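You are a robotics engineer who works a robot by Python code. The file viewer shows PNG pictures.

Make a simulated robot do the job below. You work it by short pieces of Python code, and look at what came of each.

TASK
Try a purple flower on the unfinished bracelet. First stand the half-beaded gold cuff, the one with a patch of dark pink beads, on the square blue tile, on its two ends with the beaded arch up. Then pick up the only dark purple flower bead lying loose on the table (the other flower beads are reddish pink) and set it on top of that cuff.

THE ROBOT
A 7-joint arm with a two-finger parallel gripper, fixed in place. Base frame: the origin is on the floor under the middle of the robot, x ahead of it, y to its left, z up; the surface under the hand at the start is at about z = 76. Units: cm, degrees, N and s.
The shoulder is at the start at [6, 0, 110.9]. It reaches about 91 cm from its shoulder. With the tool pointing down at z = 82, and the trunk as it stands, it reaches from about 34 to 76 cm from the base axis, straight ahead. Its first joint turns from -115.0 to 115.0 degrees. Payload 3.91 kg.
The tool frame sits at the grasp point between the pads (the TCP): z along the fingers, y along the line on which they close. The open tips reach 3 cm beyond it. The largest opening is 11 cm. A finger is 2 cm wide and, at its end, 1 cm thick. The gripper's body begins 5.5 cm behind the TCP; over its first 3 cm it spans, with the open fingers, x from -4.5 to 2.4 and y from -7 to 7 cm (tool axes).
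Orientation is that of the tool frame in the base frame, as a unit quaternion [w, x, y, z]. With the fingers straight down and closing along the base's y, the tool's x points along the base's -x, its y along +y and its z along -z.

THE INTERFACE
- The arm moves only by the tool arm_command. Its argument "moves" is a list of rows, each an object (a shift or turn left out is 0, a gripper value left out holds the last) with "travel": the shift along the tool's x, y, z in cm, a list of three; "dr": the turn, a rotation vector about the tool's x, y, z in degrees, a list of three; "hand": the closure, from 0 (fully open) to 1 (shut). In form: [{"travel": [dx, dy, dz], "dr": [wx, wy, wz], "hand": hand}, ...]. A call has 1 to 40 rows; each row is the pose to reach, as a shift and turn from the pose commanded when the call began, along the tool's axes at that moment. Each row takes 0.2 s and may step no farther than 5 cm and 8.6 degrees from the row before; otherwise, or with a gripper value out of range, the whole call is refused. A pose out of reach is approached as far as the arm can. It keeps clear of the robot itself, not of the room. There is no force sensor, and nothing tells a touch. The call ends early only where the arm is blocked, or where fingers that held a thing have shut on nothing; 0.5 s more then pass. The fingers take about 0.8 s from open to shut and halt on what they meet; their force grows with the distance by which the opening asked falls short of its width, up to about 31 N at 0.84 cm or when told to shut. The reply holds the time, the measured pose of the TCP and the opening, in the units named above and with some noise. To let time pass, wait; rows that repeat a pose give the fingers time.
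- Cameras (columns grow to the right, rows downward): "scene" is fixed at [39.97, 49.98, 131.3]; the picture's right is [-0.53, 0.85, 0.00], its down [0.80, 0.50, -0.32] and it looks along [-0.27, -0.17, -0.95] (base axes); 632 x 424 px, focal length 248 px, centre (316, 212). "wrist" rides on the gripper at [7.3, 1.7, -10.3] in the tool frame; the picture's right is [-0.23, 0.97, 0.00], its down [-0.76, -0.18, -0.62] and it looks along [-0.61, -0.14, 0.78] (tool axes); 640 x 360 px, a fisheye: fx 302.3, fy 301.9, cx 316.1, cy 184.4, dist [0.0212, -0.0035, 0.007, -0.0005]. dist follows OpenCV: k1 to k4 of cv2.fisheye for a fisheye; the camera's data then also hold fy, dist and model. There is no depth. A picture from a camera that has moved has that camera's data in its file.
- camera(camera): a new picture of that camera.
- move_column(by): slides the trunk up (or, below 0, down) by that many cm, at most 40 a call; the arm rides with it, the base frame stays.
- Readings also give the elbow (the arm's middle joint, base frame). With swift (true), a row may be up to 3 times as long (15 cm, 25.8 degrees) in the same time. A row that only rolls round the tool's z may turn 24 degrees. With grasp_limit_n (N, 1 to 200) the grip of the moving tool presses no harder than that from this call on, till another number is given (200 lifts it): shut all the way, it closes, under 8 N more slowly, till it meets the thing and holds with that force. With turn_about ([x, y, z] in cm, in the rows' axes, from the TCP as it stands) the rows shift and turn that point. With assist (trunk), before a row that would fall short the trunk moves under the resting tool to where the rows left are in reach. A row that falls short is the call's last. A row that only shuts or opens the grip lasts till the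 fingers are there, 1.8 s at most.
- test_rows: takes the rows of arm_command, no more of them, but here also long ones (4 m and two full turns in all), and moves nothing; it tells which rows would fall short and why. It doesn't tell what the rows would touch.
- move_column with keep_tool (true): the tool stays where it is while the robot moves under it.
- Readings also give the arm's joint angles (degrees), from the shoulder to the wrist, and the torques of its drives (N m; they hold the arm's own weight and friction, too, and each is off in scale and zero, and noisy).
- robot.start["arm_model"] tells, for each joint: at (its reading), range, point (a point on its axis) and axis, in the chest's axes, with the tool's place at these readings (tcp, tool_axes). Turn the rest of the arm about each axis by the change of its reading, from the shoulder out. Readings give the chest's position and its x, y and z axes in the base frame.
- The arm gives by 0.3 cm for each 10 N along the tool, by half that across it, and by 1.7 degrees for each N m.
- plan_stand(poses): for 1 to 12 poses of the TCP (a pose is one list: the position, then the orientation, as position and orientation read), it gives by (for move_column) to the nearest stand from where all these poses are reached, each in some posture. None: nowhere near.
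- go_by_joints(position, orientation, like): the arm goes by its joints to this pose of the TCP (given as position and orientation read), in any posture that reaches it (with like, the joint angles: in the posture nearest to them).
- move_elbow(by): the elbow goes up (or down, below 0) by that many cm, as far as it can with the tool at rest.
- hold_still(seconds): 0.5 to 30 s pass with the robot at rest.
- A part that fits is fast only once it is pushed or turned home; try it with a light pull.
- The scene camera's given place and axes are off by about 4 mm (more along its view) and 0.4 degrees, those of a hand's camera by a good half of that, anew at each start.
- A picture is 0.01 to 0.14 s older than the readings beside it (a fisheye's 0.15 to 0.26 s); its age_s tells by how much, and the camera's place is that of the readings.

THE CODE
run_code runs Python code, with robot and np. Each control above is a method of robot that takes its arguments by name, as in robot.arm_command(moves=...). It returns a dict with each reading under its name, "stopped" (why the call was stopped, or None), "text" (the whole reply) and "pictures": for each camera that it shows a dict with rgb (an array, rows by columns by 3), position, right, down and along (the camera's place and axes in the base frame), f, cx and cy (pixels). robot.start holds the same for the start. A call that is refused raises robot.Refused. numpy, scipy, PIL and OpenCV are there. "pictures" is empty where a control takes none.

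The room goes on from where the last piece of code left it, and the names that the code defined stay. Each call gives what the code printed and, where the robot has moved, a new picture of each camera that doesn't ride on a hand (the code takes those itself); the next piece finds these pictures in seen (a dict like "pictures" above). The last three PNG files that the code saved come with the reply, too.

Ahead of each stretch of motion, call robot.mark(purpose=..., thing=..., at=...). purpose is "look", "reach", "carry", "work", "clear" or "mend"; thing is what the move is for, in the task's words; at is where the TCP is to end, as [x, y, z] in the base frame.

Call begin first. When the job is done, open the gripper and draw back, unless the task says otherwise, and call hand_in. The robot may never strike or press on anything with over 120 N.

Request:
begin()

```text
The code runs in /workdir/runs/start0.
time_s: 0.0
position: [24.27, 40.71, 105.99]
orientation: [0.0, 0.0, 1.0, 0.0]
opening: 11.01
joint angles: [-69.2, 24.0, -4.5, 109.0, 2.5, 47.2, 63.4]
joint torques: [-2.18, -20.3, -0.53, -5.53, -0.12, 0.14, 0.09]
elbow: [13.2, 18.23, 145.04]
trunk travel left (down, up): [-69.4, 29.6]
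chest position: [-0.01, 0.08, 110.92]
chest axes: [[1.0, 0.0, -0.0001], [0.0, 1.0, -0.0001], [0.0001, 0.0001, 1.0]]
at 0 s; pictures: scene
```

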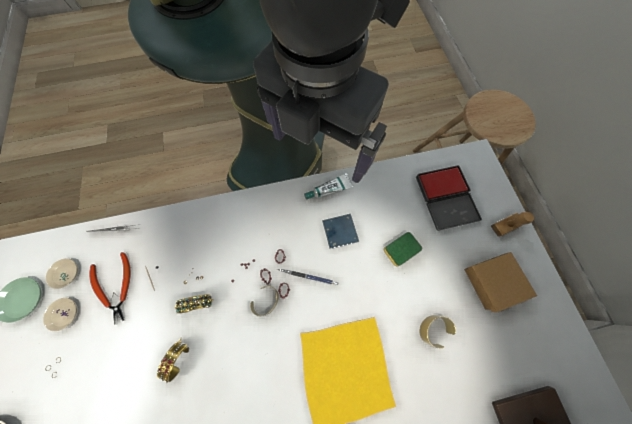

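```python
from PIL import Image
import cv2
print(robot.start.keys())
print(robot.start['arm_model'])
s=robot.camera(camera='scene')['pictures']['scene']
w=robot.camera(camera='wrist')['pictures']['wrist']
for p in (s,w):
    print({k:v for k,v in p.items() if k!='rgb'})
def save(rgb,name,box=None,sc=2):
    im=Image.fromarray(np.asarray(rgb).astype(np.uint8))
    if box: im=im.crop(box)
    im=im.resize((int(im.width*sc),int(im.height*sc)),Image.BICUBIC)
    im.save(name)
save(s['rgb'],'a.png',(130,190,400,410),5)
save(w['rgb'],'b.png',None,2)
```

```text
dict_keys(['stopped', 'text', 'time_s', 'position', 'orientation', 'opening', 'joint angles', 'joint torques', 'elbow', 'trunk travel left (down, up)', 'chest position', 'chest axes', 'pictures', 'arm_model'])
{'at': [-69.25, 23.98, -4.52, 108.95, 2.48, 47.16, 63.44], 'range': [[-112.0, 112.0], [-18.0, 155.0], [-147.0, 147.0], [2.0, 147.0], [-164.0, 164.0], [-115.0, 115.0], [-172.0, 172.0]], 'point': [[5.99, -0.01, -9.98], [5.99, -0.01, 0.02], [7.66, 4.41, 10.67], [13.06, 17.84, 34.0], [17.33, 26.73, 29.98], [24.28, 40.62, 15.58], [24.28, 40.62, 8.58]], 'axis': [[0.0001, 0.0001, -1.0], [-0.9351, 0.3543, -0.0001], [0.1439, 0.3799, 0.9138], [-0.9067, 0.4205, -0.0321], [0.3282, 0.6559, -0.6798], [-0.8944, 0.4472, -0.0003], [0.0004, 0.0, -1.0]], 'slides': [False, False, False, False, False, False, False], 'tcp': [24.29, 40.62, -4.92], 'tool_axes': [[-1.0, 0.0, -0.0004], [0.0, 1.0, 0.0], [0.0004, 0.0, -1.0]]}
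{'position': array([ 39.97,  49.98, 131.3 ]), 'right': array([-0.53 ,  0.848,  0.   ]), 'down': array([ 0.8029,  0.5018, -0.3219]), 'along': array([-0.2729, -0.1706, -0.9468]), 'f': 247.5, 'cx': 316.0, 'cy': 212.0, 'age_s': 0.039}
{'position': array([ 17.16,  42.39, 116.28]), 'right': array([ 0.2274,  0.9738, -0.001 ]), 'down': array([ 0.7611, -0.1771,  0.6241]), 'along': array([ 0.6075, -0.1426, -0.7814]), 'f': 302.3, 'cx': 316.1, 'cy': 184.4, 'fy': 301.9, 'dist': array([ 0.0212, -0.0035,  0.007 , -0.0005]), 'model': 'fisheye', 'age_s': 0.188}
at 0 s; pictures: a.png, b.png
```

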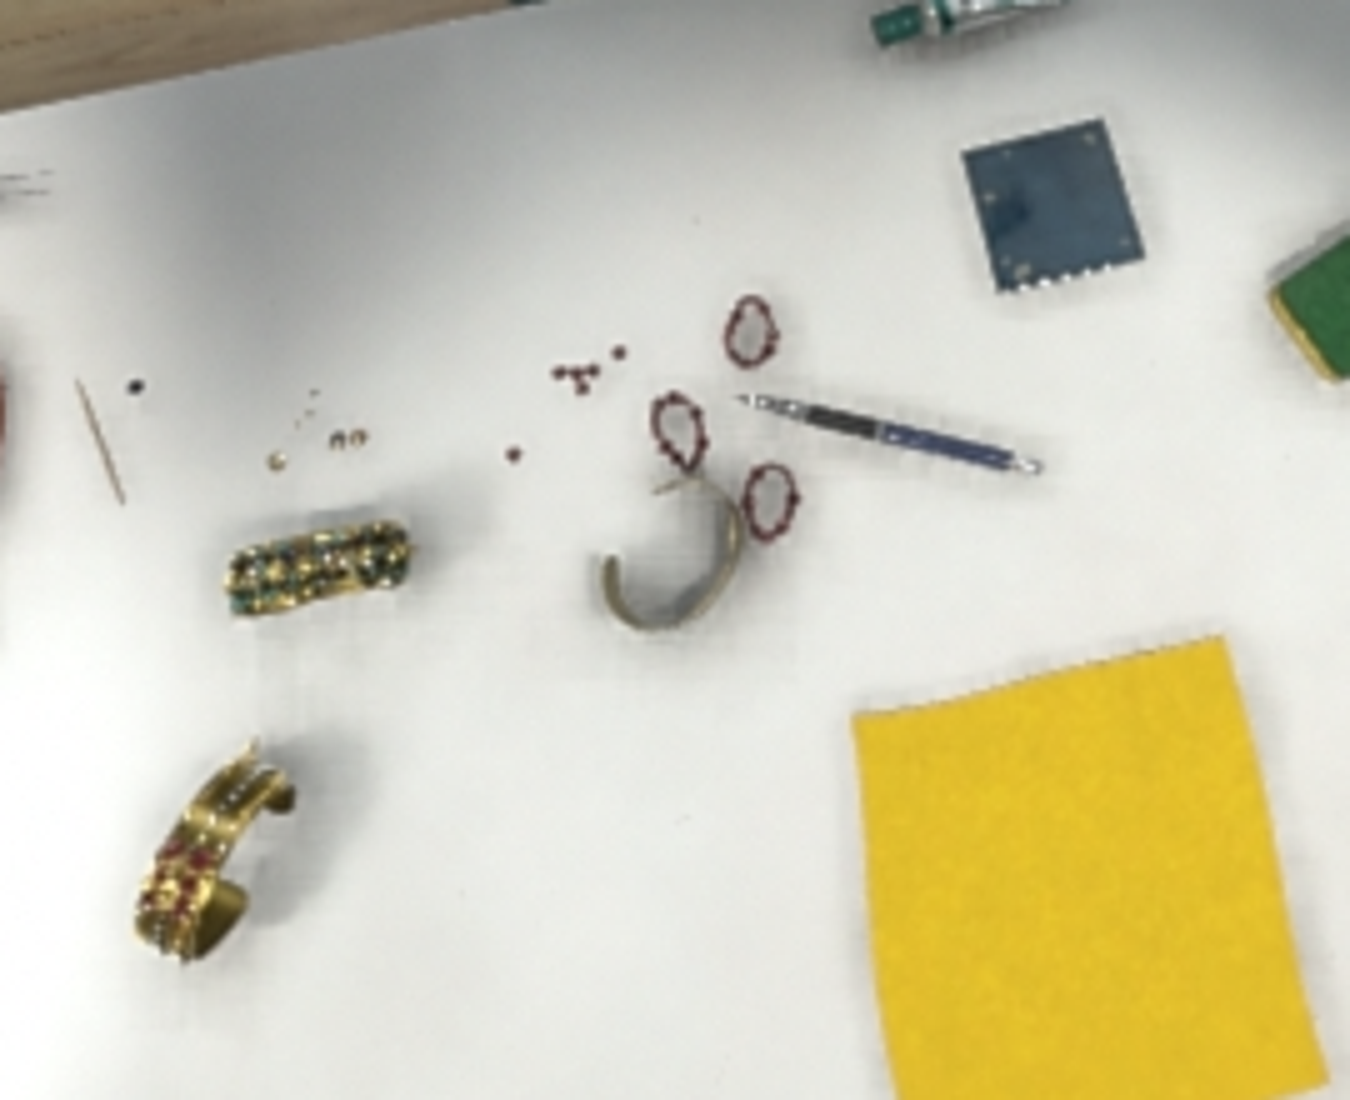

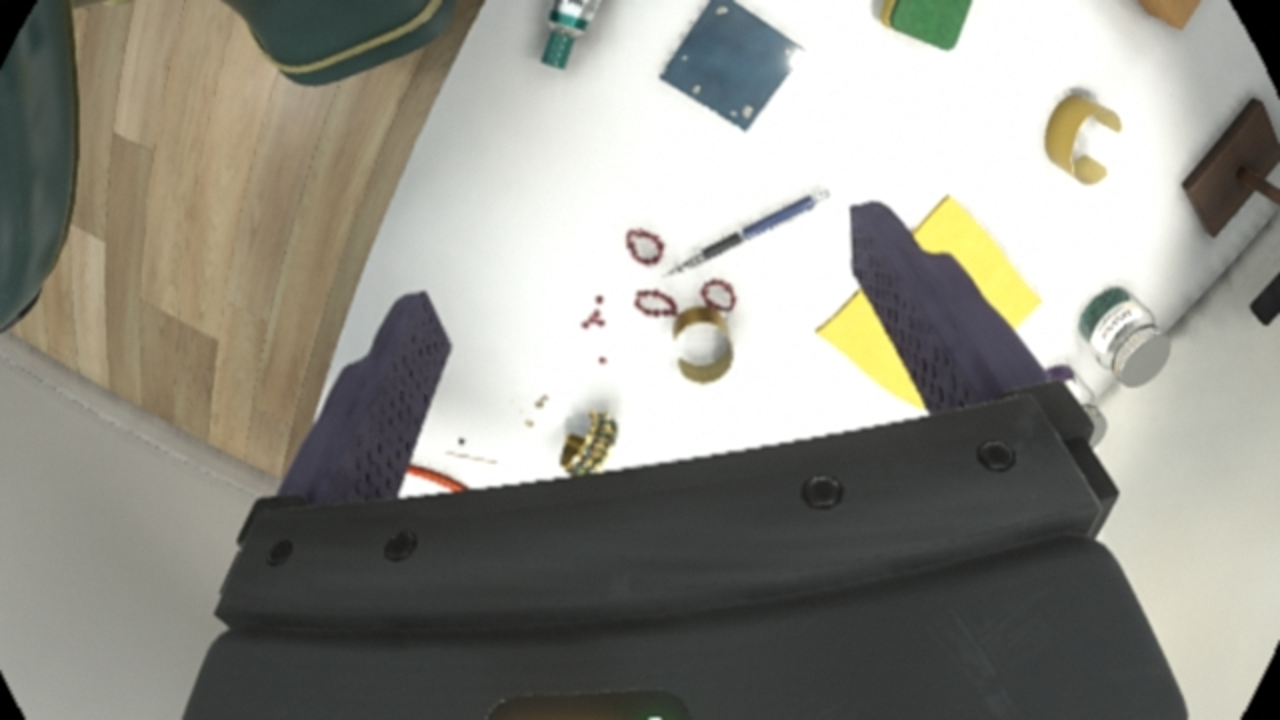

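```python
from scipy.spatial.transform import Rotation as Rot
def ray(p,u,v):
    if p.get('model')=='fisheye':
        K=np.array([[p['f'],0,p['cx']],[0,p['fy'],p['cy']],[0,0,1.]])
        xy=cv2.fisheye.undistortPoints(np.array([[[u,v]]],float),K,np.array(p['dist'],float))[0,0]
    else: xy=((u-p['cx'])/p['f'],(v-p['cy'])/p['f'])
    d=p['along']+xy[0]*p['right']+xy[1]*p['down']
    return d/np.linalg.norm(d)
def onz(p,u,v,z=76):
    d=ray(p,u,v); return p['position']+d*(z-p['position'][2])/d[2]
def proj(p,P):
    P=np.atleast_2d(P)-p['position']
    c=np.stack([P@p['right'],P@p['down'],P@p['along']],1)
    if p.get('model')=='fisheye':
        r=np.hypot(c[:,0],c[:,1]);th=np.arctan2(r,c[:,2]);k=p['dist']
        td=th*(1+k[0]*th**2+k[1]*th**4+k[2]*th**6+k[3]*th**8)
        return np.stack([p['cx']+p['f']*td*c[:,0]/r,p['cy']+p['fy']*td*c[:,1]/r],1)
    return np.stack([p['cx']+p['f']*c[:,0]/c[:,2],p['cy']+p['f']*c[:,1]/c[:,2]],1)
def tri(obs):
    A=np.zeros((3,3));b=np.zeros(3)
    for p,u,v in obs:
        d=ray(p,u,v);M=np.eye(3)-np.outer(d,d);A+=M;b+=M@p['position']
    X=np.linalg.solve(A,b)
    return X,[np.round(proj(p,X)[0]-(u,v),1) for p,u,v in obs]
np.set_printoptions(precision=2,suppress=True)
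s0,w0=s,w
def S(x,y): return (130+(x+.5)/5-.5,190+(y+.5)/5-.5)
def W(x,y): return ((x+.5)/2-.5,(y+.5)/2-.5)
for n,a,b in [('purple',(136,386),(461,441)),('pink',(514,455),(602,360)),('pink2',(619,352),(599,299)),('t1',(962,153),(660,76)),('t2',(998,294),(746,130)),('t3',(1145,257),(803,48)),('yellow',(852,715),(816,330)),('yellow2',(1223,634),(948,195))]:
    print(n,tri([(s,*S(*a)),(w,*W(*b))]),onz(s,*S(*a)),onz(w,*W(*b)))
print(onz(s,*S(1103,119)))
for a in [(293,800),(270,810),(247,900),(220,885)]: print(onz(s,*S(*a)))
for z in (80,81,82): print(onz(s,*S(200,840),z))
save(s['rgb'],'a.png',(140,325,210,395),14)
save(s['rgb'],'b.png',(0,220,210,420),5)
```

```text
purple (array([53.33, 16.92, 76.  ]), [array([-0.7, -0.4]), array([ 0.8, -0.4])]) [53.32 17.12 76.  ] [53.4  16.71 76.  ]
pink (array([46.85, 32.88, 76.02]), [array([-0.5, -0.2]), array([ 0.7, -0.3])]) [46.84 33.01 76.  ] [46.91 32.75 76.  ]
pink2 (array([40.9 , 34.17, 76.13]), [array([-0.3, -0.1]), array([ 0.4, -0.2])]) [40.89 34.21 76.  ] [41.   34.07 76.  ]
t1 (array([25.06, 42.31, 76.22]), [array([0., 0.]), array([-0., -0.])]) [25.   42.27 76.  ] [25.1  42.32 76.  ]
t2 (array([29.84, 47.17, 76.38]), [array([0.2, 0.1]), array([-0.3,  0.1])]) [29.79 47.11 76.  ] [29.95 47.26 76.  ]
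t3 (array([24.85, 51.89, 76.18]), [array([-0.,  0.]), array([ 0., -0.])]) [24.8 51.9 76. ] [24.89 51.93 76.  ]
yellow (array([47.59, 50.87, 76.32]), [array([-0.3, -0.1]), array([ 0.3, -0.2])]) [47.62 50.94 76.  ] [47.85 50.89 76.  ]
yellow2 (array([37.02, 62.08, 76.6 ]), [array([-0.3, -0. ]), array([ 0.3, -0.2])]) [36.96 62.26 76.  ] [37.34 62.33 76.  ]
[20.06 47.03 76.  ]
[61.94 33.79 76.  ]
[62.69 33.26 76.  ]
[65.5  34.59 76.  ]
[65.68 33.36 76.  ]
[63.13 32.96 80.  ]
[62.68 33.29 81.  ]
[62.23 33.62 82.  ]
at 0 s; pictures: a.png, b.png
```

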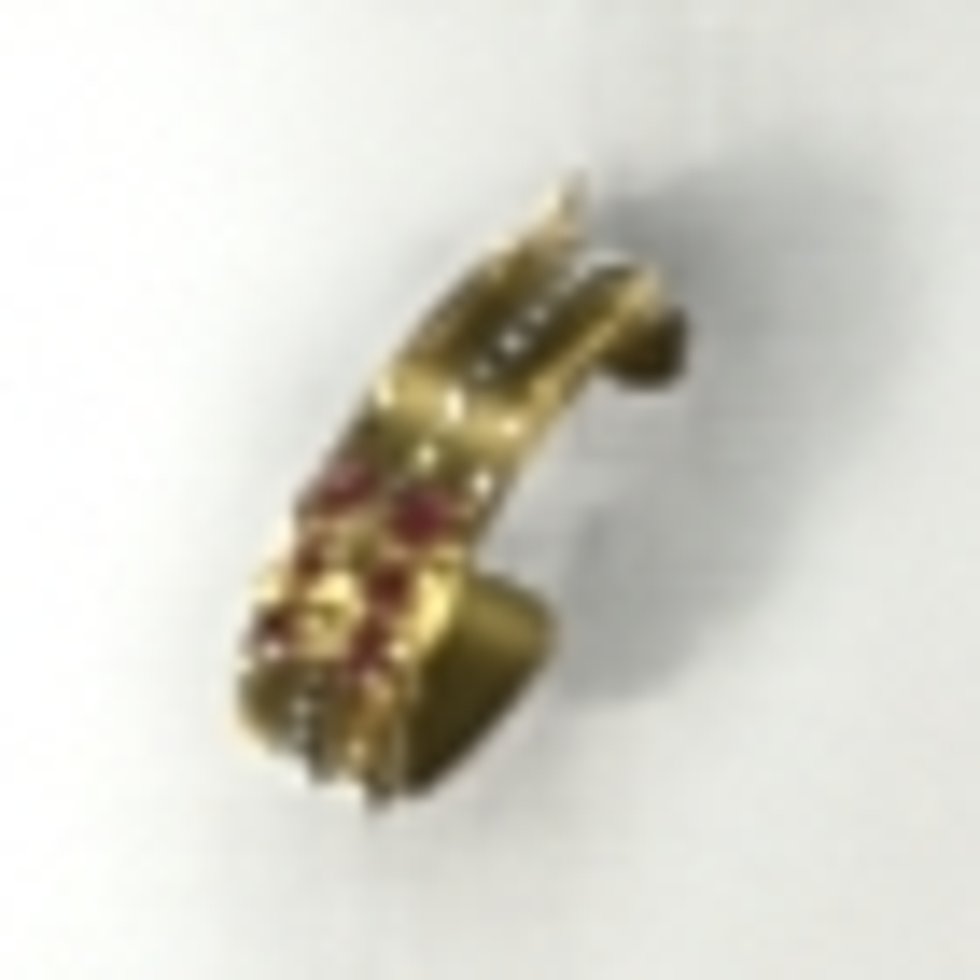

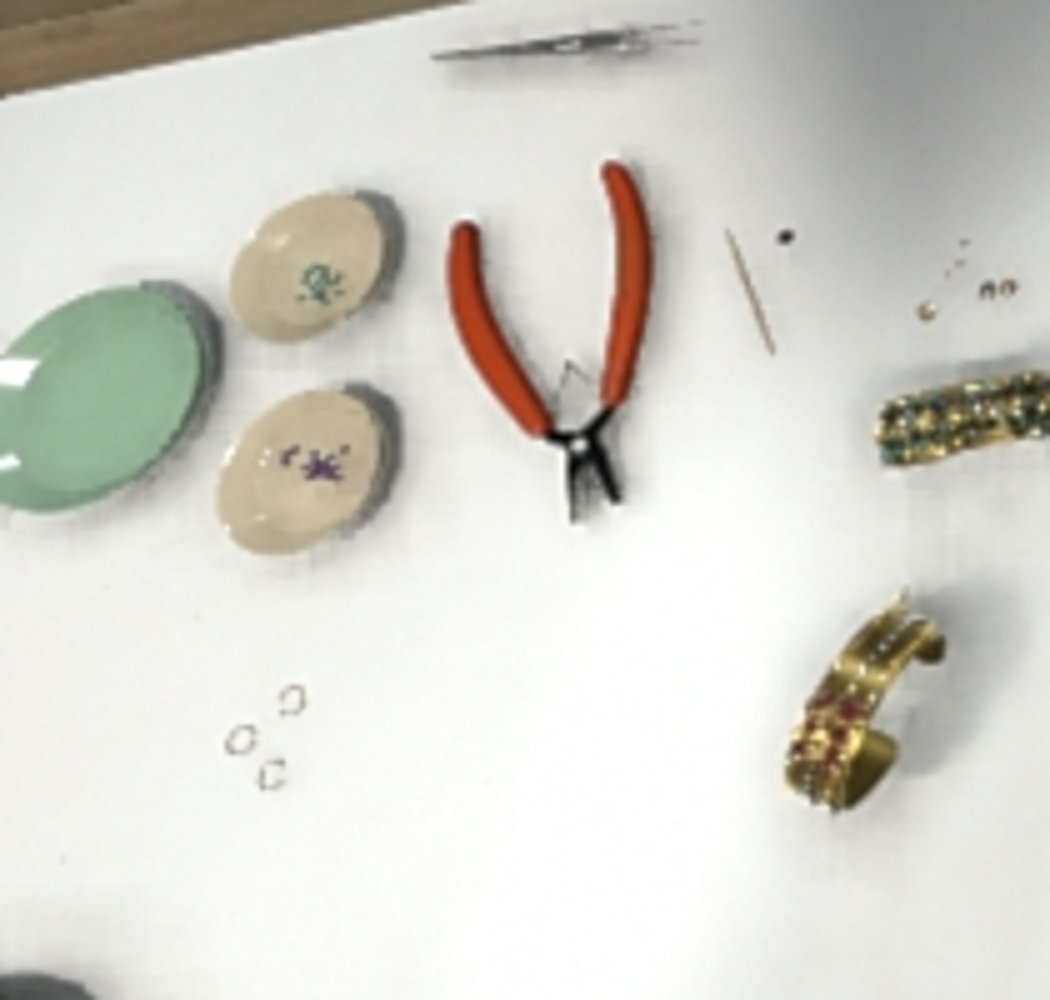

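```python
def S2(x,y): return (140+(x+.5)/14-.5,325+(y+.5)/14-.5)
for n,a,z in [('footA',(665,370),76),('footB',(545,620),76),('cA',(590,255),79.5),('cB',(315,775),79.),('mid',(425,455),81.3),('rimL',(385,395),81.2),('rimR',(510,428),81.2),('rimRA',(650,275),79.5),('rimRB',(378,805),79)]:
    print(n,onz(s,*S2(*a),z))
R0=Rot.from_quat([0,1,0,0])
def Ryaw(yaw,tilt=0):
    return Rot.from_euler('z',yaw,degrees=True)*R0*Rot.from_euler('y',tilt,degrees=True)
def q(R):
    x,y,z,w_=R.as_quat();return [w_,x,y,z]
print(robot.plan_stand(poses=[[63,33,90]+q(Ryaw(15)),[63,33,82]+q(Ryaw(15)),[25,47,83]+q(Ryaw(15)),[53.3,17,79]+q(Ryaw(15))])['text'])
```

```text
footA [62.24 33.76 76.  ]
footB [65.46 34.42 76.  ]
cA [60.33 33.02 79.5 ]
cB [66.97 33.92 79.  ]
mid [62.45 33.37 81.3 ]
rimL [62.26 32.44 81.2 ]
rimR [61.69 34.05 81.2 ]
rimRA [60.08 33.86 79.5 ]
rimRB [66.78 34.85 79.  ]
by: 0.0
at 0 s; pictures: scene
```

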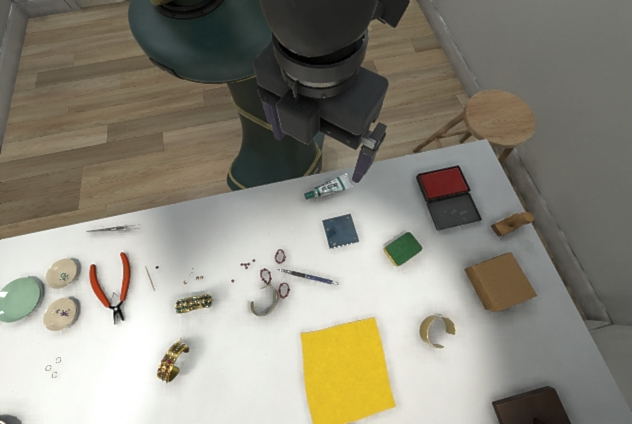

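```python
from scipy.spatial.transform import Slerp
from scipy.interpolate import CubicSpline
cur={'p':np.array(robot.start['position'],float),'R':R0,'h':0.0}
def mkrows(poses):
    rows=[]
    for p,R,h in poses:
        r={'travel':[float(x) for x in cur['R'].inv().apply(np.array(p)-cur['p'])],'dr':[float(x) for x in (cur['R'].inv()*R).as_rotvec(degrees=True)]}
        if h is not None: r['hand']=float(h)
        rows.append(r)
    return rows
def path(p,R=None,h=None,via=(),step=3.5,rstep=6,nmin=2):
    # Bezier through control points, eased
    R=cur['R'] if R is None else R
    C=np.array([cur['p']]+[np.array(v,float) for v in via]+[np.array(p,float)])
    t=np.linspace(0,1,400)
    from math import comb
    n=len(C)-1
    B=sum(comb(n,i)*(t**i*(1-t)**(n-i))[:,None]*C[i] for i in range(n+1))
    L=np.r_[0,np.cumsum(np.linalg.norm(np.diff(B,axis=0),axis=1))]
    ang=np.degrees((cur['R'].inv()*R).magnitude())
    N=int(max(nmin,np.ceil(1.3*L[-1]/step),np.ceil(1.3*ang/rstep)))
    sl=Slerp([0,1],Rot.concatenate([cur['R'],R]))
    out=[]
    for i in range(1,N+1):
        u=i/N; e=0.45*u+0.55*(3*u*u-2*u**3); e=min(e,1)
        P=np.array([np.interp(e*L[-1],L,B[:,k]) for k in range(3)]) if L[-1]>1e-6 else C[-1]
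        out.append((P,sl(e),None if h is None else cur['h']+(h-cur['h'])*e))
    return out
def show(r):
    global last
    last=r
    o=r['orientation'];Rm=Rot.from_quat([o[1],o[2],o[3],o[0]])
    print('t',r['time_s'],'pos',r['position'],'cmd',cur['p'],'rot err',(cur['R'].inv()*Rm).as_rotvec(degrees=True),'open',r['opening'],'stopped',r['stopped'],'\n j',r['joint angles'],'tq',r['joint torques'],'chest',r['chest position'])
def run(poses,**kw):
    r=robot.arm_command(moves=mkrows(poses),**kw)
    cur['p']=np.array(poses[-1][0],float);cur['R']=poses[-1][1]
    for _,_,h in poses:
        if h is not None: cur['h']=h
    show(r);return r
def test(poses): print(robot.test_rows(moves=mkrows(poses))['text'])
def pic(cam='wrist',n=1):
    ps=[robot.camera(camera=cam)['pictures'][cam] for i in range(n)]
    p=dict(ps[-1]);p['rgb']=np.mean([x['rgb'] for x in ps],0)
    for k in ('position','right','down','along'): p[k]=np.mean([x[k] for x in ps],0)
    return p
P=path([63.6,33.4,88.5],Ryaw(8),0.5,via=[[58,34.5,103]],step=4.5)
test(P)
```

```text
every row is in reach
at 0 s; pictures: scene
```

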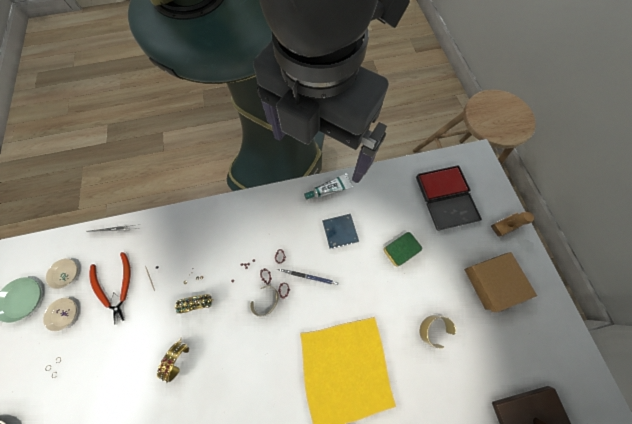

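```python
s0=pic('scene',6); w0=pic('wrist',6)
robot.mark(purpose='reach',thing='half-beaded gold cuff',at=[63.6,33.4,82.5])
run(P)
w1=pic('wrist',5); s1=pic('scene',3)
save(w1['rgb'],'a.png',None,2)
```

```text
t 3.5 pos [63.91, 33.41, 88.65] cmd [63.6 33.4 88.5] rot err [-0.12  0.11 -0.02] open 5.41 stopped None 
 j [-30.7, 69.4, -2.1, 49.9, 2.4, 60.9, 20.7] tq [-2.37, -35.52, -0.73, -6.19, -0.04, 0.18, 0.09] chest [-0.0, 0.09, 110.92]
at 3 s; pictures: scene, a.png
```

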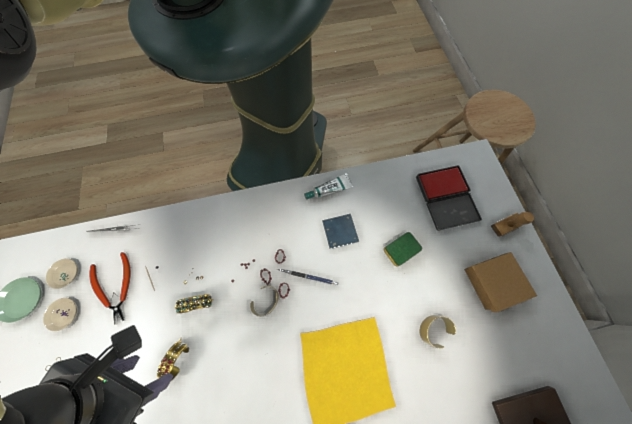

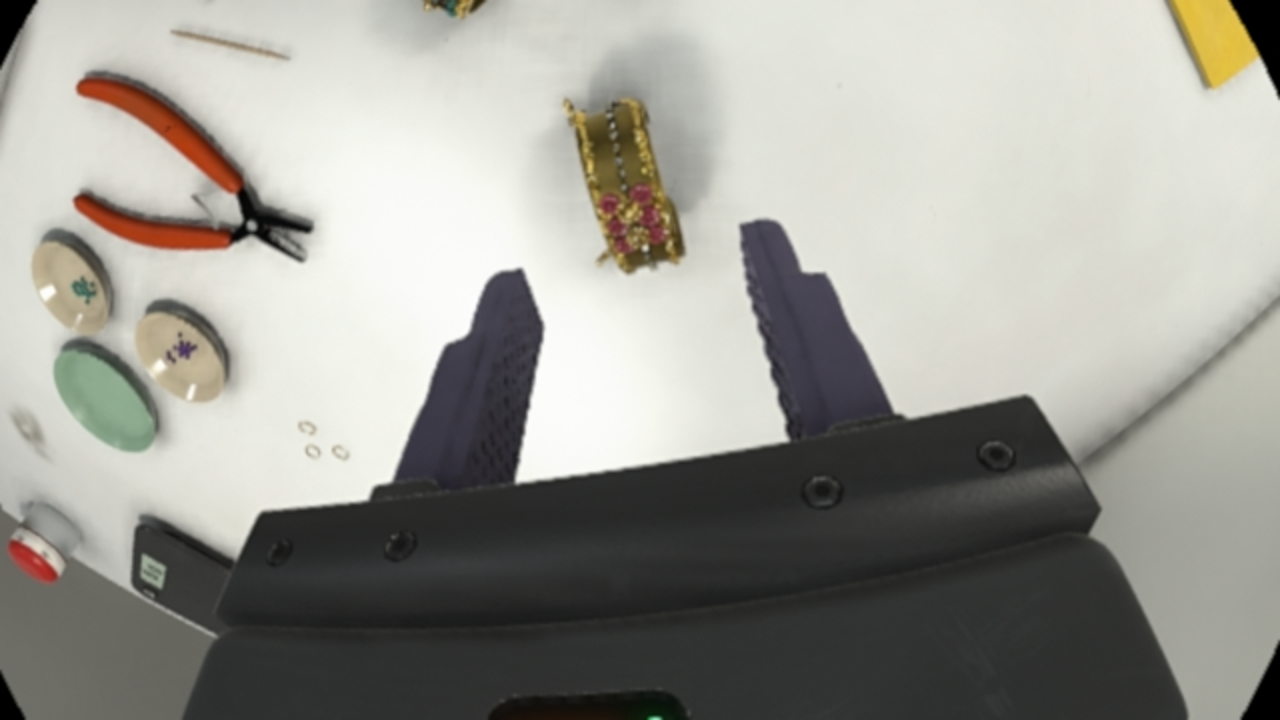

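```python
from PIL import ImageDraw
def zoom(p,name,box,sc,pts=(),grid=10):
    im=Image.fromarray(np.clip(p['rgb'],0,255).astype(np.uint8)).crop(box)
    im=im.resize((im.width*sc,im.height*sc),Image.BICUBIC);d=ImageDraw.Draw(im)
    f=lambda u,v:((u-box[0]+.5)*sc,(v-box[1]+.5)*sc)
    for u in range(-(-box[0]//grid)*grid,box[2],grid):
        x,_=f(u,0);d.line([(x,0),(x,8)],fill='blue');d.text((x+2,8),str(u),fill='blue')
    for v in range(-(-box[1]//grid)*grid,box[3],grid):
        _,y=f(0,v);d.line([(0,y),(8,y)],fill='blue');d.text((10,y-4),str(v),fill='blue')
    for P in pts:
        x,y=f(*proj(p,P)[0]);d.ellipse([x-2,y-2,x+2,y+2],fill='cyan')
    im.save(name)
    return lambda x,y:(x/sc+box[0]-.5,y/sc+box[1]-.5)
def meas(n=5):
    rs=[robot.camera(camera='wrist') for i in range(n)]
    return rs
r=robot.camera(camera='wrist');print(r.keys(),r['text']);print(w1['position'])
def tips(p,R,op): return [p+R.apply([x,y*op/2,3]) for x in (-1,0,1) for y in (-1,1)]
Zw=zoom(w1,'a.png',(230,35,410,175),7,tips(np.array(last['position']),cur['R'],5.45))
Zs=zoom(s1,'b.png',(140,325,210,395),14,tips(np.array(last['position']),cur['R'],5.45))
```

```text
dict_keys(['stopped', 'text', 'taken', 'pictures']) taken
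[56.38 33.92 98.87]
at 3 s; pictures: a.png, b.png
```

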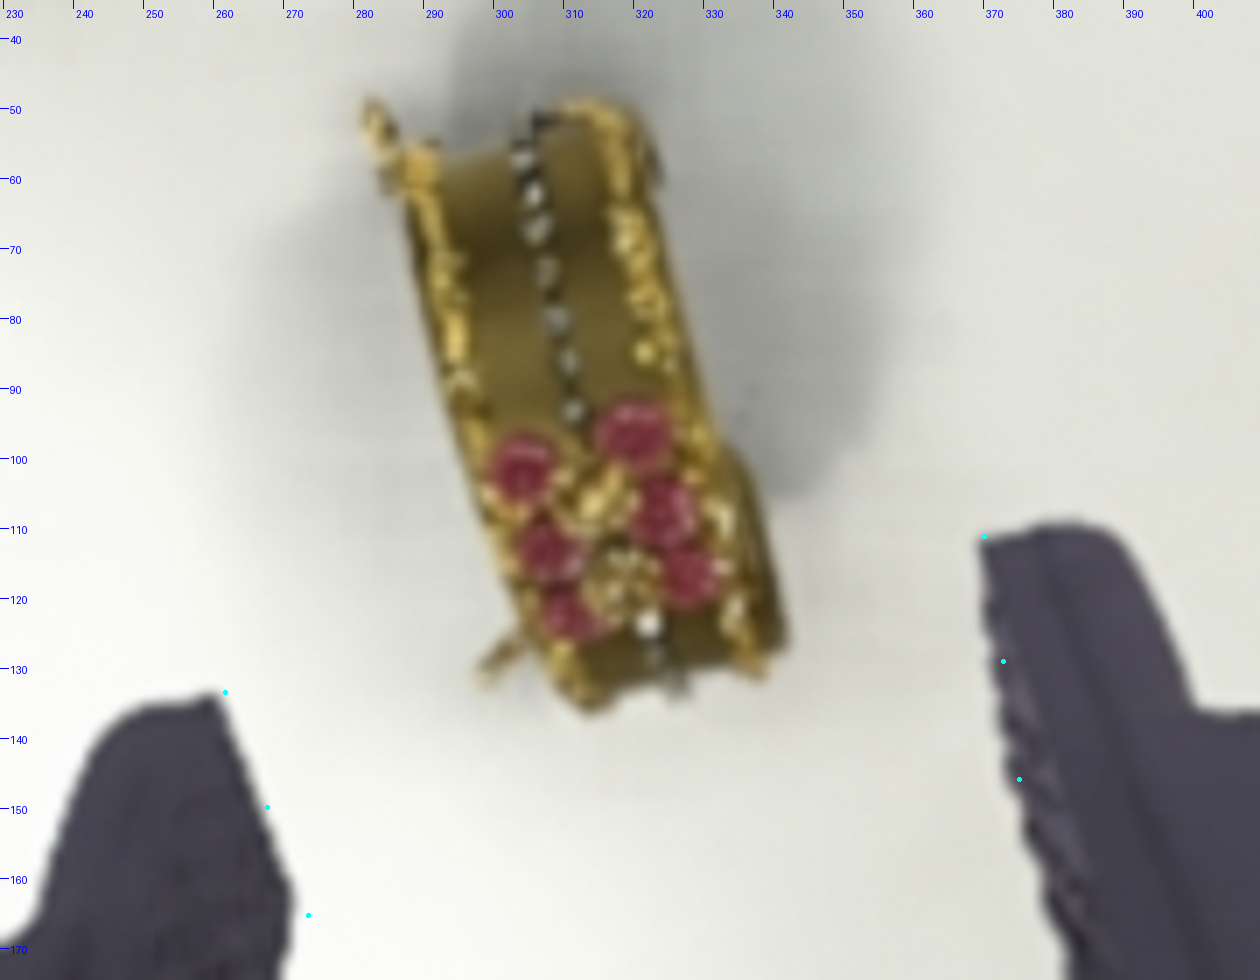

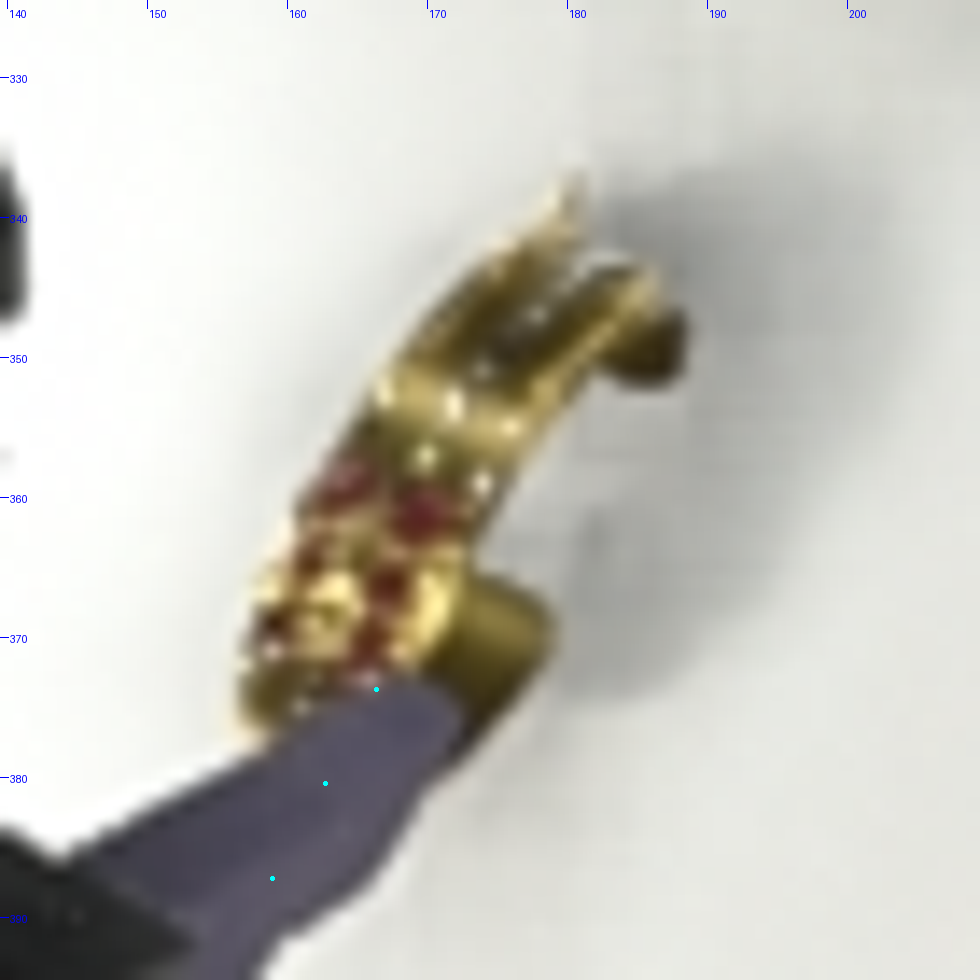

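```python
feat={}
for n,a,b in [('L1',(345,487),(523,468)),('R1',(418,517),(635,437)),('L2',(308,560),(548,550)),('R2',(388,585),(663,510)),('L3',(270,628),(572,615)),('R3',(368,648),(686,575)),('wire',(573,180),(372,103))]:
    X,e=tri([(s1,*Zs(*a)),(w1,*Zw(*b))]);feat[n]=X;print(n,X,e)
def S3(x,y): return ((x+.5)/5-.5,220+(y+.5)/5-.5)
for n,a,b in [('ring1',(292,700),(307,427)),('ring2',(241,740),(313,451)),('ring3',(272,775),(340,452)),('tp1',(727,229),(171,32)),('tp2',(773,353),(290,58))]:
    print(n,tri([(s1,*S3(*a)),(w1,*W(*b))]),onz(s1,*S3(*a)),onz(w1,*W(*b)))
for a,z in [((523,155),80),((545,270),80.8),((558,318),81),((573,410),81.2),((648,622),80.6),((676,690),79.5)]:
    print(onz(w1,*Zw(*a),z))
```

```text
L1 [63.82 32.44 80.39] [array([-0.5,  0.8]), array([-0.5, -1.9])]
R1 [63.55 33.51 80.47] [array([-0.6,  0.9]), array([-0.6, -2.1])]
L2 [64.68 32.61 80.41] [array([-0.6,  0.8]), array([-0.3, -1.9])]
R2 [64.28 33.72 80.55] [array([-0.6,  0.8]), array([-0.4, -2.1])]
L3 [65.34 32.79 80.61] [array([-0.4,  0.5]), array([-0.1, -1.2])]
R3 [65.08 33.9  80.3 ] [array([-0.7,  0.9]), array([-0.2, -2.3])]
wire [61.34 30.86 75.5 ] [array([-0. ,  0.3]), array([-0.5, -0.5])]
ring1 (array([76.24, 13.86, 76.85]), [array([0., 0.]), array([0., 0.])]) [76.8 13.3 76. ] [77.   13.09 76.  ]
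ring2 (array([78.26, 13.22, 76.72]), [array([0., 0.]), array([-0.,  0.])]) [78.77 12.73 76.  ] [78.98 12.55 76.  ]
ring3 (array([78.29, 15.22, 76.85]), [array([-0. , -0.2]), array([0.4, 0.1])]) [78.91 14.72 76.  ] [79.12 14.46 76.  ]
tp1 (array([54.65, 14.3 , 75.51]), [array([-0.5, -0. ]), array([ 0.7, -0.7])]) [54.47 14.71 76.  ] [54.72 14.61 76.  ]
tp2 (array([57.6 , 19.47, 74.81]), [array([0., 0.]), array([-0. ,  0.1])]) [57.23 20.11 76.  ] [57.54 20.19 76.  ]
[61.05 32.76 80.  ]
[61.91 32.89 80.8 ]
[62.31 32.97 81.  ]
[63.11 33.03 81.2 ]
[65.58 33.51 80.6 ]
[66.95 33.71 79.5 ]
at 3 s; pictures: none, as the robot has not moved
```

```python
ps=[robot.camera(camera='wrist')['pictures']['wrist'] for i in range(8)]
print(np.array([p['position'] for p in ps]))
with np.printoptions(precision=4):
    print(np.array([p['along'] for p in ps]))
    print(w0['position'],R0.inv().apply(w0['position']-np.array(robot.start['position'])))
    print(cur['R'].inv().apply(w1['position']-np.array(last['position'])))
    for k in ('right','down','along'): print(R0.inv().apply(w0[k]),cur['R'].inv().apply(w1[k]))
```

```text
[[56.38 33.92 98.87]
 [56.38 33.92 98.87]
 [56.38 33.92 98.87]
 [56.38 33.92 98.87]
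 [56.38 33.92 98.87]
 [56.38 33.92 98.87]
 [56.38 33.92 98.87]
 [56.38 33.92 98.87]]
[[ 0.6174 -0.0545 -0.7848]
 [ 0.6174 -0.0545 -0.7848]
 [ 0.6174 -0.0545 -0.7848]
 [ 0.6174 -0.0545 -0.7848]
 [ 0.6174 -0.0545 -0.7848]
 [ 0.6174 -0.0545 -0.7848]
 [ 0.6174 -0.0545 -0.7848]
 [ 0.6174 -0.0545 -0.7848]]
[ 17.16  42.39 116.28] [  7.11   1.68 -10.29]
[  7.3857   1.553  -10.22  ]
[-0.2274  0.9738  0.001 ] [-0.2248  0.9744  0.0008]
[-0.7611 -0.1771 -0.6241] [-0.7647 -0.176  -0.6197]
[-0.6075 -0.1426  0.7814] [-0.6038 -0.1399  0.7848]
at 3 s; pictures: none, as the robot has not moved
```

```python
log=[]
def camtcp(w,R=None):
    R=cur['R'] if R is None else R
    return w['position']-R.apply([7.3,1.7,-10.3])
run(path([63.55,33.37,81.9],Ryaw(9),0.6,step=2.5))
w2=pic('wrist',5); s2=pic('scene',3)
print(camtcp(w2))
Zw2=zoom(w2,'a.png',(230,60,410,230),6,tips(camtcp(w2),cur['R'],4.4)+[feat[k] for k in feat])
save(w2['rgb'],'b.png')
```

```text
t 4.8 pos [63.7, 33.24, 81.75] cmd [63.55 33.37 81.9 ] rot err [-0.01  0.11 -0.18] open 4.25 stopped None 
 j [-30.6, 76.3, -1.7, 47.6, 2.2, 56.2, 19.8] tq [-1.89, -34.62, -0.48, -6.28, -0.1, 0.16, 0.06] chest [0.01, 0.08, 110.92]
[63.77 33.29 81.74]
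at 5 s; pictures: scene, a.png, b.png
```

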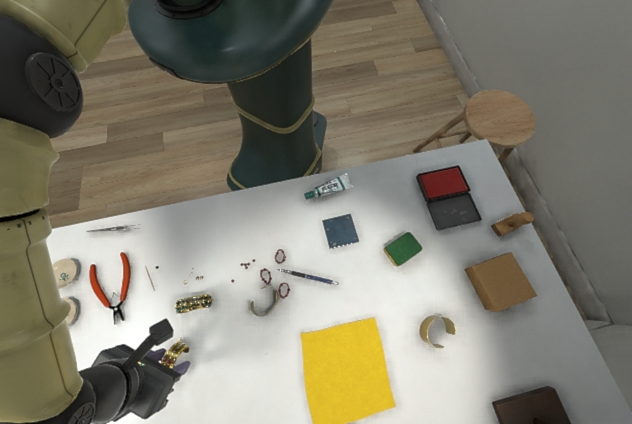

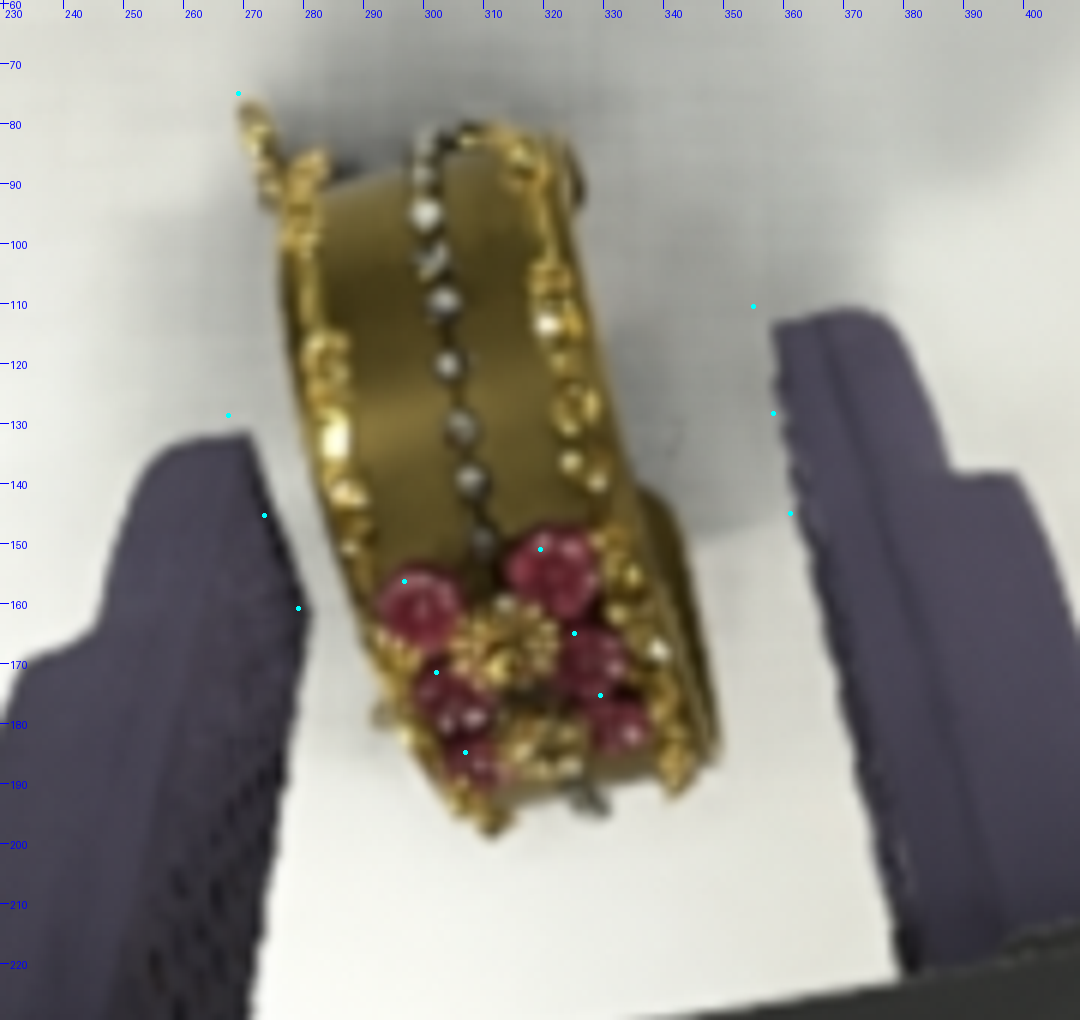

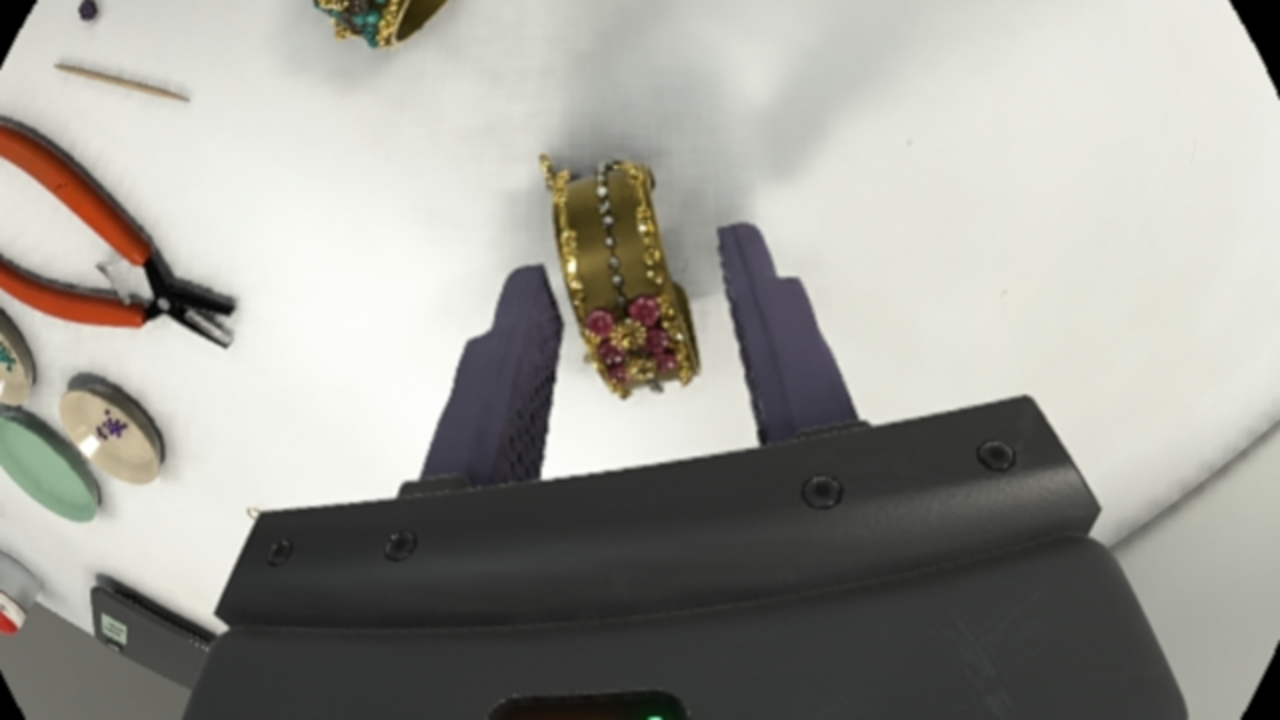

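```python
HE={'t':np.array([7.3,1.7,-10.3])}
M=np.mean([np.stack([R.inv().apply(w[k]) for k in ('right','down','along')],1) for w,R in ((w0,R0),(w1,Ryaw(8)),(w2,Ryaw(9)))],0)
HE['R']=Rot.from_matrix(M)
with np.printoptions(precision=4): print(HE['R'].as_matrix().T)
def recam(w,p,R):
    o=dict(w);m=(R*HE['R']).as_matrix()
    o['position']=np.array(p)+R.apply(HE['t']);o['right'],o['down'],o['along']=m.T
    o['tp']=np.array(p,float);o['tR']=R
    return o
c0=recam(w0,robot.start['position'],R0);c1=recam(w1,[63.6,33.4,88.5],Ryaw(8));c2=recam(w2,[63.55,33.37,81.9],Ryaw(9))
cf=[('L1',(422,608),(523,468)),('R1',(553,570),(635,437)),('L2',(450,700),(548,550)),('R2',(588,662),(663,510)),('R3',(618,727),(686,575)),('wire',(250,105),(372,103)),('s1',(483,541),(573,410)),('s2',(470,477),(567,358)),('s3',(461,425),(558,318)),('s4',(448,364),(547,270)),('s5',(443,300),(538,229)),('s6',(432,259),(534,193)),('s7',(426,213),(524,157)),('end',(590,803),(677,690))]
for n,a,b in cf:
    print(n,tri([(w2,*Zw2(*a)),(w1,*Zw(*b))]),tri([(c2,*Zw2(*a)),(c1,*Zw(*b))]))
for n,a,b in [('tp1',(55,66),(171,32)),('tp2',(189,100),(290,58)),('spot',(909,143),(839,86))]:
    print(n,tri([(w2,*W(*a)),(w1,*W(*b))]),tri([(c2,*W(*a)),(c1,*W(*b))]))
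print(onz(c2,*W(88,10),76.2),onz(w2,*W(88,10),76.2))
```

```text
[[-0.2256  0.9742 -0.0001]
 [-0.7629 -0.1767 -0.6219]
 [-0.6059 -0.1402  0.7831]]
L1 (array([63.81, 32.55, 80.77]), [array([-1.1, -0. ]), array([0.8, 0. ])]) (array([63.39, 32.68, 81.25]), [array([0.1, 0. ]), array([-0.1, -0. ])])
R1 (array([63.65, 33.56, 80.61]), [array([-0.6,  0. ]), array([ 0.5, -0. ])]) (array([63.27, 33.67, 81.03]), [array([ 0.6, -0. ]), array([-0.4,  0. ])])
L2 (array([64.61, 32.69, 80.87]), [array([-1., -0.]), array([0.7, 0. ])]) (array([64.18, 32.82, 81.33]), [array([0.2, 0. ]), array([-0.2, -0. ])])
R2 (array([64.23, 33.78, 81.01]), [array([-0.8,  0.1]), array([ 0.6, -0. ])]) (array([63.83, 33.88, 81.42]), [array([ 0.4, -0. ]), array([-0.3,  0. ])])
R3 (array([64.97, 33.96, 80.87]), [array([-1.2,  0.1]), array([ 0.9, -0.1])]) (array([64.56, 34.06, 81.28]), [array([-0.1,  0. ]), array([ 0., -0.])])
wire (array([61.3 , 31.  , 75.99]), [array([-0.8, -0.2]), array([0.6, 0.2])]) (array([60.89, 31.22, 76.83]), [array([0.3, 0.1]), array([-0.2, -0.1])])
s1 (array([63.31, 33.05, 80.68]), [array([-1.1,  0. ]), array([0.8, 0. ])]) (array([62.92, 33.17, 81.13]), [array([ 0.2, -0. ]), array([-0.1,  0. ])])
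s2 (array([62.87, 33.01, 80.5 ]), [array([-0.6, -0. ]), array([0.4, 0. ])]) (array([62.48, 33.13, 80.97]), [array([0.7, 0. ]), array([-0.5,  0. ])])
s3 (array([62.55, 32.96, 80.28]), [array([-0.7, -0. ]), array([0.5, 0. ])]) (array([62.17, 33.08, 80.75]), [array([0.6, 0. ]), array([-0.4, -0. ])])
s4 (array([62.14, 32.89, 80.08]), [array([-0.7, -0. ]), array([0.5, 0. ])]) (array([61.77, 33.02, 80.56]), [array([0.6, 0. ]), array([-0.4, -0. ])])
s5 (array([61.95, 32.83, 79.33]), [array([-1.1, -0. ]), array([0.8, 0. ])]) (array([61.6 , 32.96, 79.81]), [array([0.2, 0. ]), array([-0.1, -0. ])])
s6 (array([61.57, 32.81, 79.42]), [array([-0.6, -0. ]), array([0.4, 0. ])]) (array([61.22, 32.94, 79.93]), [array([0.7, 0. ]), array([-0.5, -0. ])])
s7 (array([61.26, 32.76, 79.27]), [array([-1.1, -0. ]), array([0.7, 0.1])]) (array([60.92, 32.9 , 79.76]), [array([0.2, 0. ]), array([-0.2, -0. ])])
end (array([67.05, 33.74, 79.3 ]), [array([-0.4,  0. ]), array([ 0.3, -0. ])]) (array([66.59, 33.84, 79.75]), [array([ 0.7, -0. ]), array([-0.5,  0. ])])
tp1 (array([54.72, 14.31, 75.64]), [array([-0.1, -0.4]), array([0.1, 0.4])]) (array([54.6 , 15.56, 76.85]), [array([-0.1, -0.2]), array([0. , 0.2])])
tp2 (array([57.61, 19.99, 75.66]), [array([-0.3, -0.7]), array([0.2, 0.6])]) (array([57.32, 20.94, 76.91]), [array([-0.2, -0.4]), array([0.1, 0.3])])
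spot (array([61.25, 41.31, 76.24]), [array([-0.2,  0.3]), array([ 0.2, -0.2])]) (array([61.09, 41.45, 76.19]), [array([-0.,  0.]), array([ 0., -0.])])
[53.37 17.19 76.2 ] [53.64 17.34 76.2 ]
at 5 s; pictures: none, as the robot has not moved
```

```python
run([(cur['p'],cur['R'],1.0)],grasp_limit_n=12)
w3=pic('wrist',5);c3=recam(w3,cur['p'],cur['R'])
print(camtcp(w3))
Zw3=zoom(c3,'a.png',(230,60,410,230),6,tips(cur['p'],cur['R'],last['opening']))
Zw0=zoom(c0,'b.png',(320,0,410,75),11)
```

```text
t 6.2 pos [63.56, 33.3, 81.78] cmd [63.55 33.37 81.9 ] rot err [-0.01  0.11 -0.06] open 2.36 stopped None 
 j [-30.6, 76.1, -1.7, 48.0, 2.2, 56.0, 19.8] tq [-1.66, -34.24, -0.95, -5.8, -0.04, 0.25, 0.15] chest [-0.01, 0.08, 110.92]
[63.69 33.25 81.8 ]
at 6 s; pictures: scene, a.png, b.png
```

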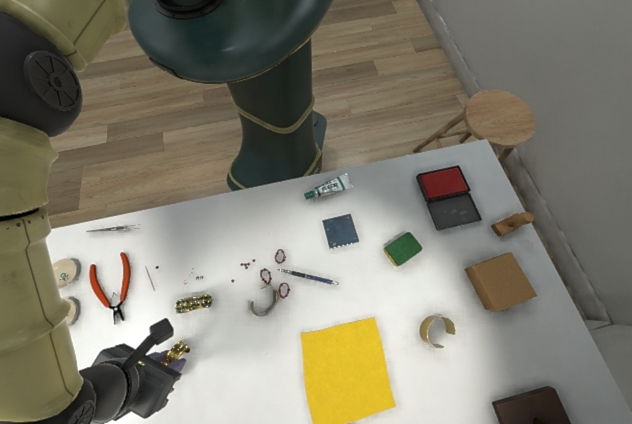

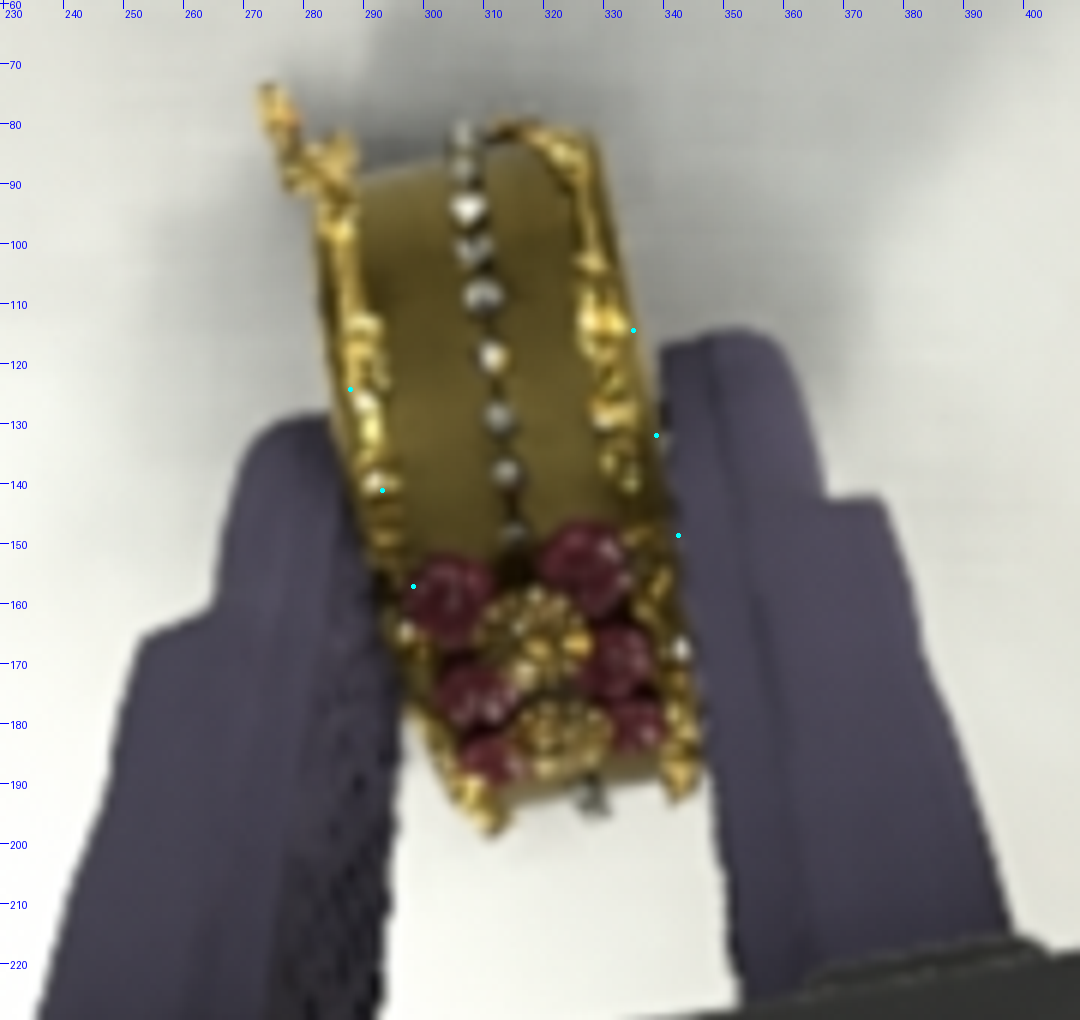

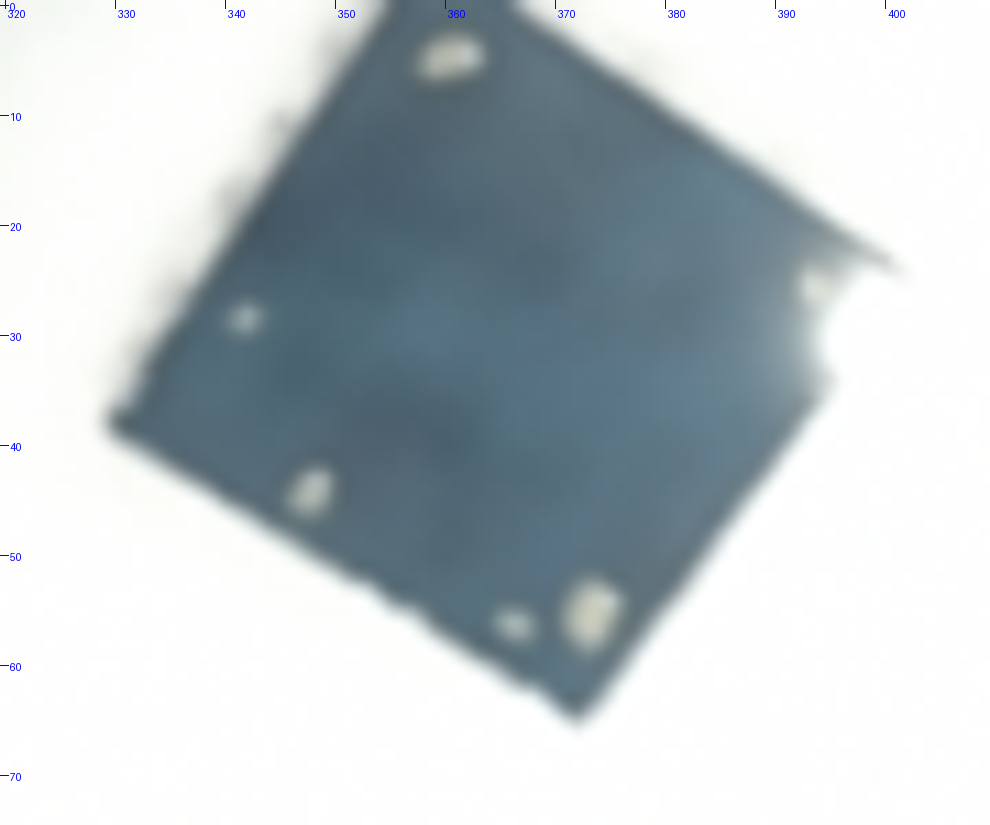

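```python
P=path([24.95,47.1,84.6],Ryaw(9),None,via=[[63.55,33.37,94],[58,36,94],[30,46,94],[24.95,47.1,94]],step=4)
print(len(P));test(P)
robot.mark(purpose='carry',thing='half-beaded gold cuff',at=[24.95,47.1,82.2])
run(P)
w4=pic('wrist',5);c4=recam(w4,cur['p'],cur['R']);s4=pic('scene',4)
print(camtcp(w4))
Zw4=zoom(c4,'a.png',(210,10,420,220),5)
Zs4=zoom(s4,'b.png',(290,180,390,270),10)
```

```text
17
every row is in reach
t 10.1 pos [25.09, 47.05, 84.56] cmd [24.95 47.1  84.6 ] rot err [-0.02  0.23 -0.06] open 2.36 stopped None 
 j [-69.9, 53.1, -3.0, 100.1, 5.6, 26.9, 54.0] tq [-2.02, -29.43, -1.09, -3.69, -0.05, 0.13, 0.13] chest [-0.0, 0.1, 110.93]
[25.08 46.99 84.59]
at 10 s; pictures: scene, a.png, b.png
```

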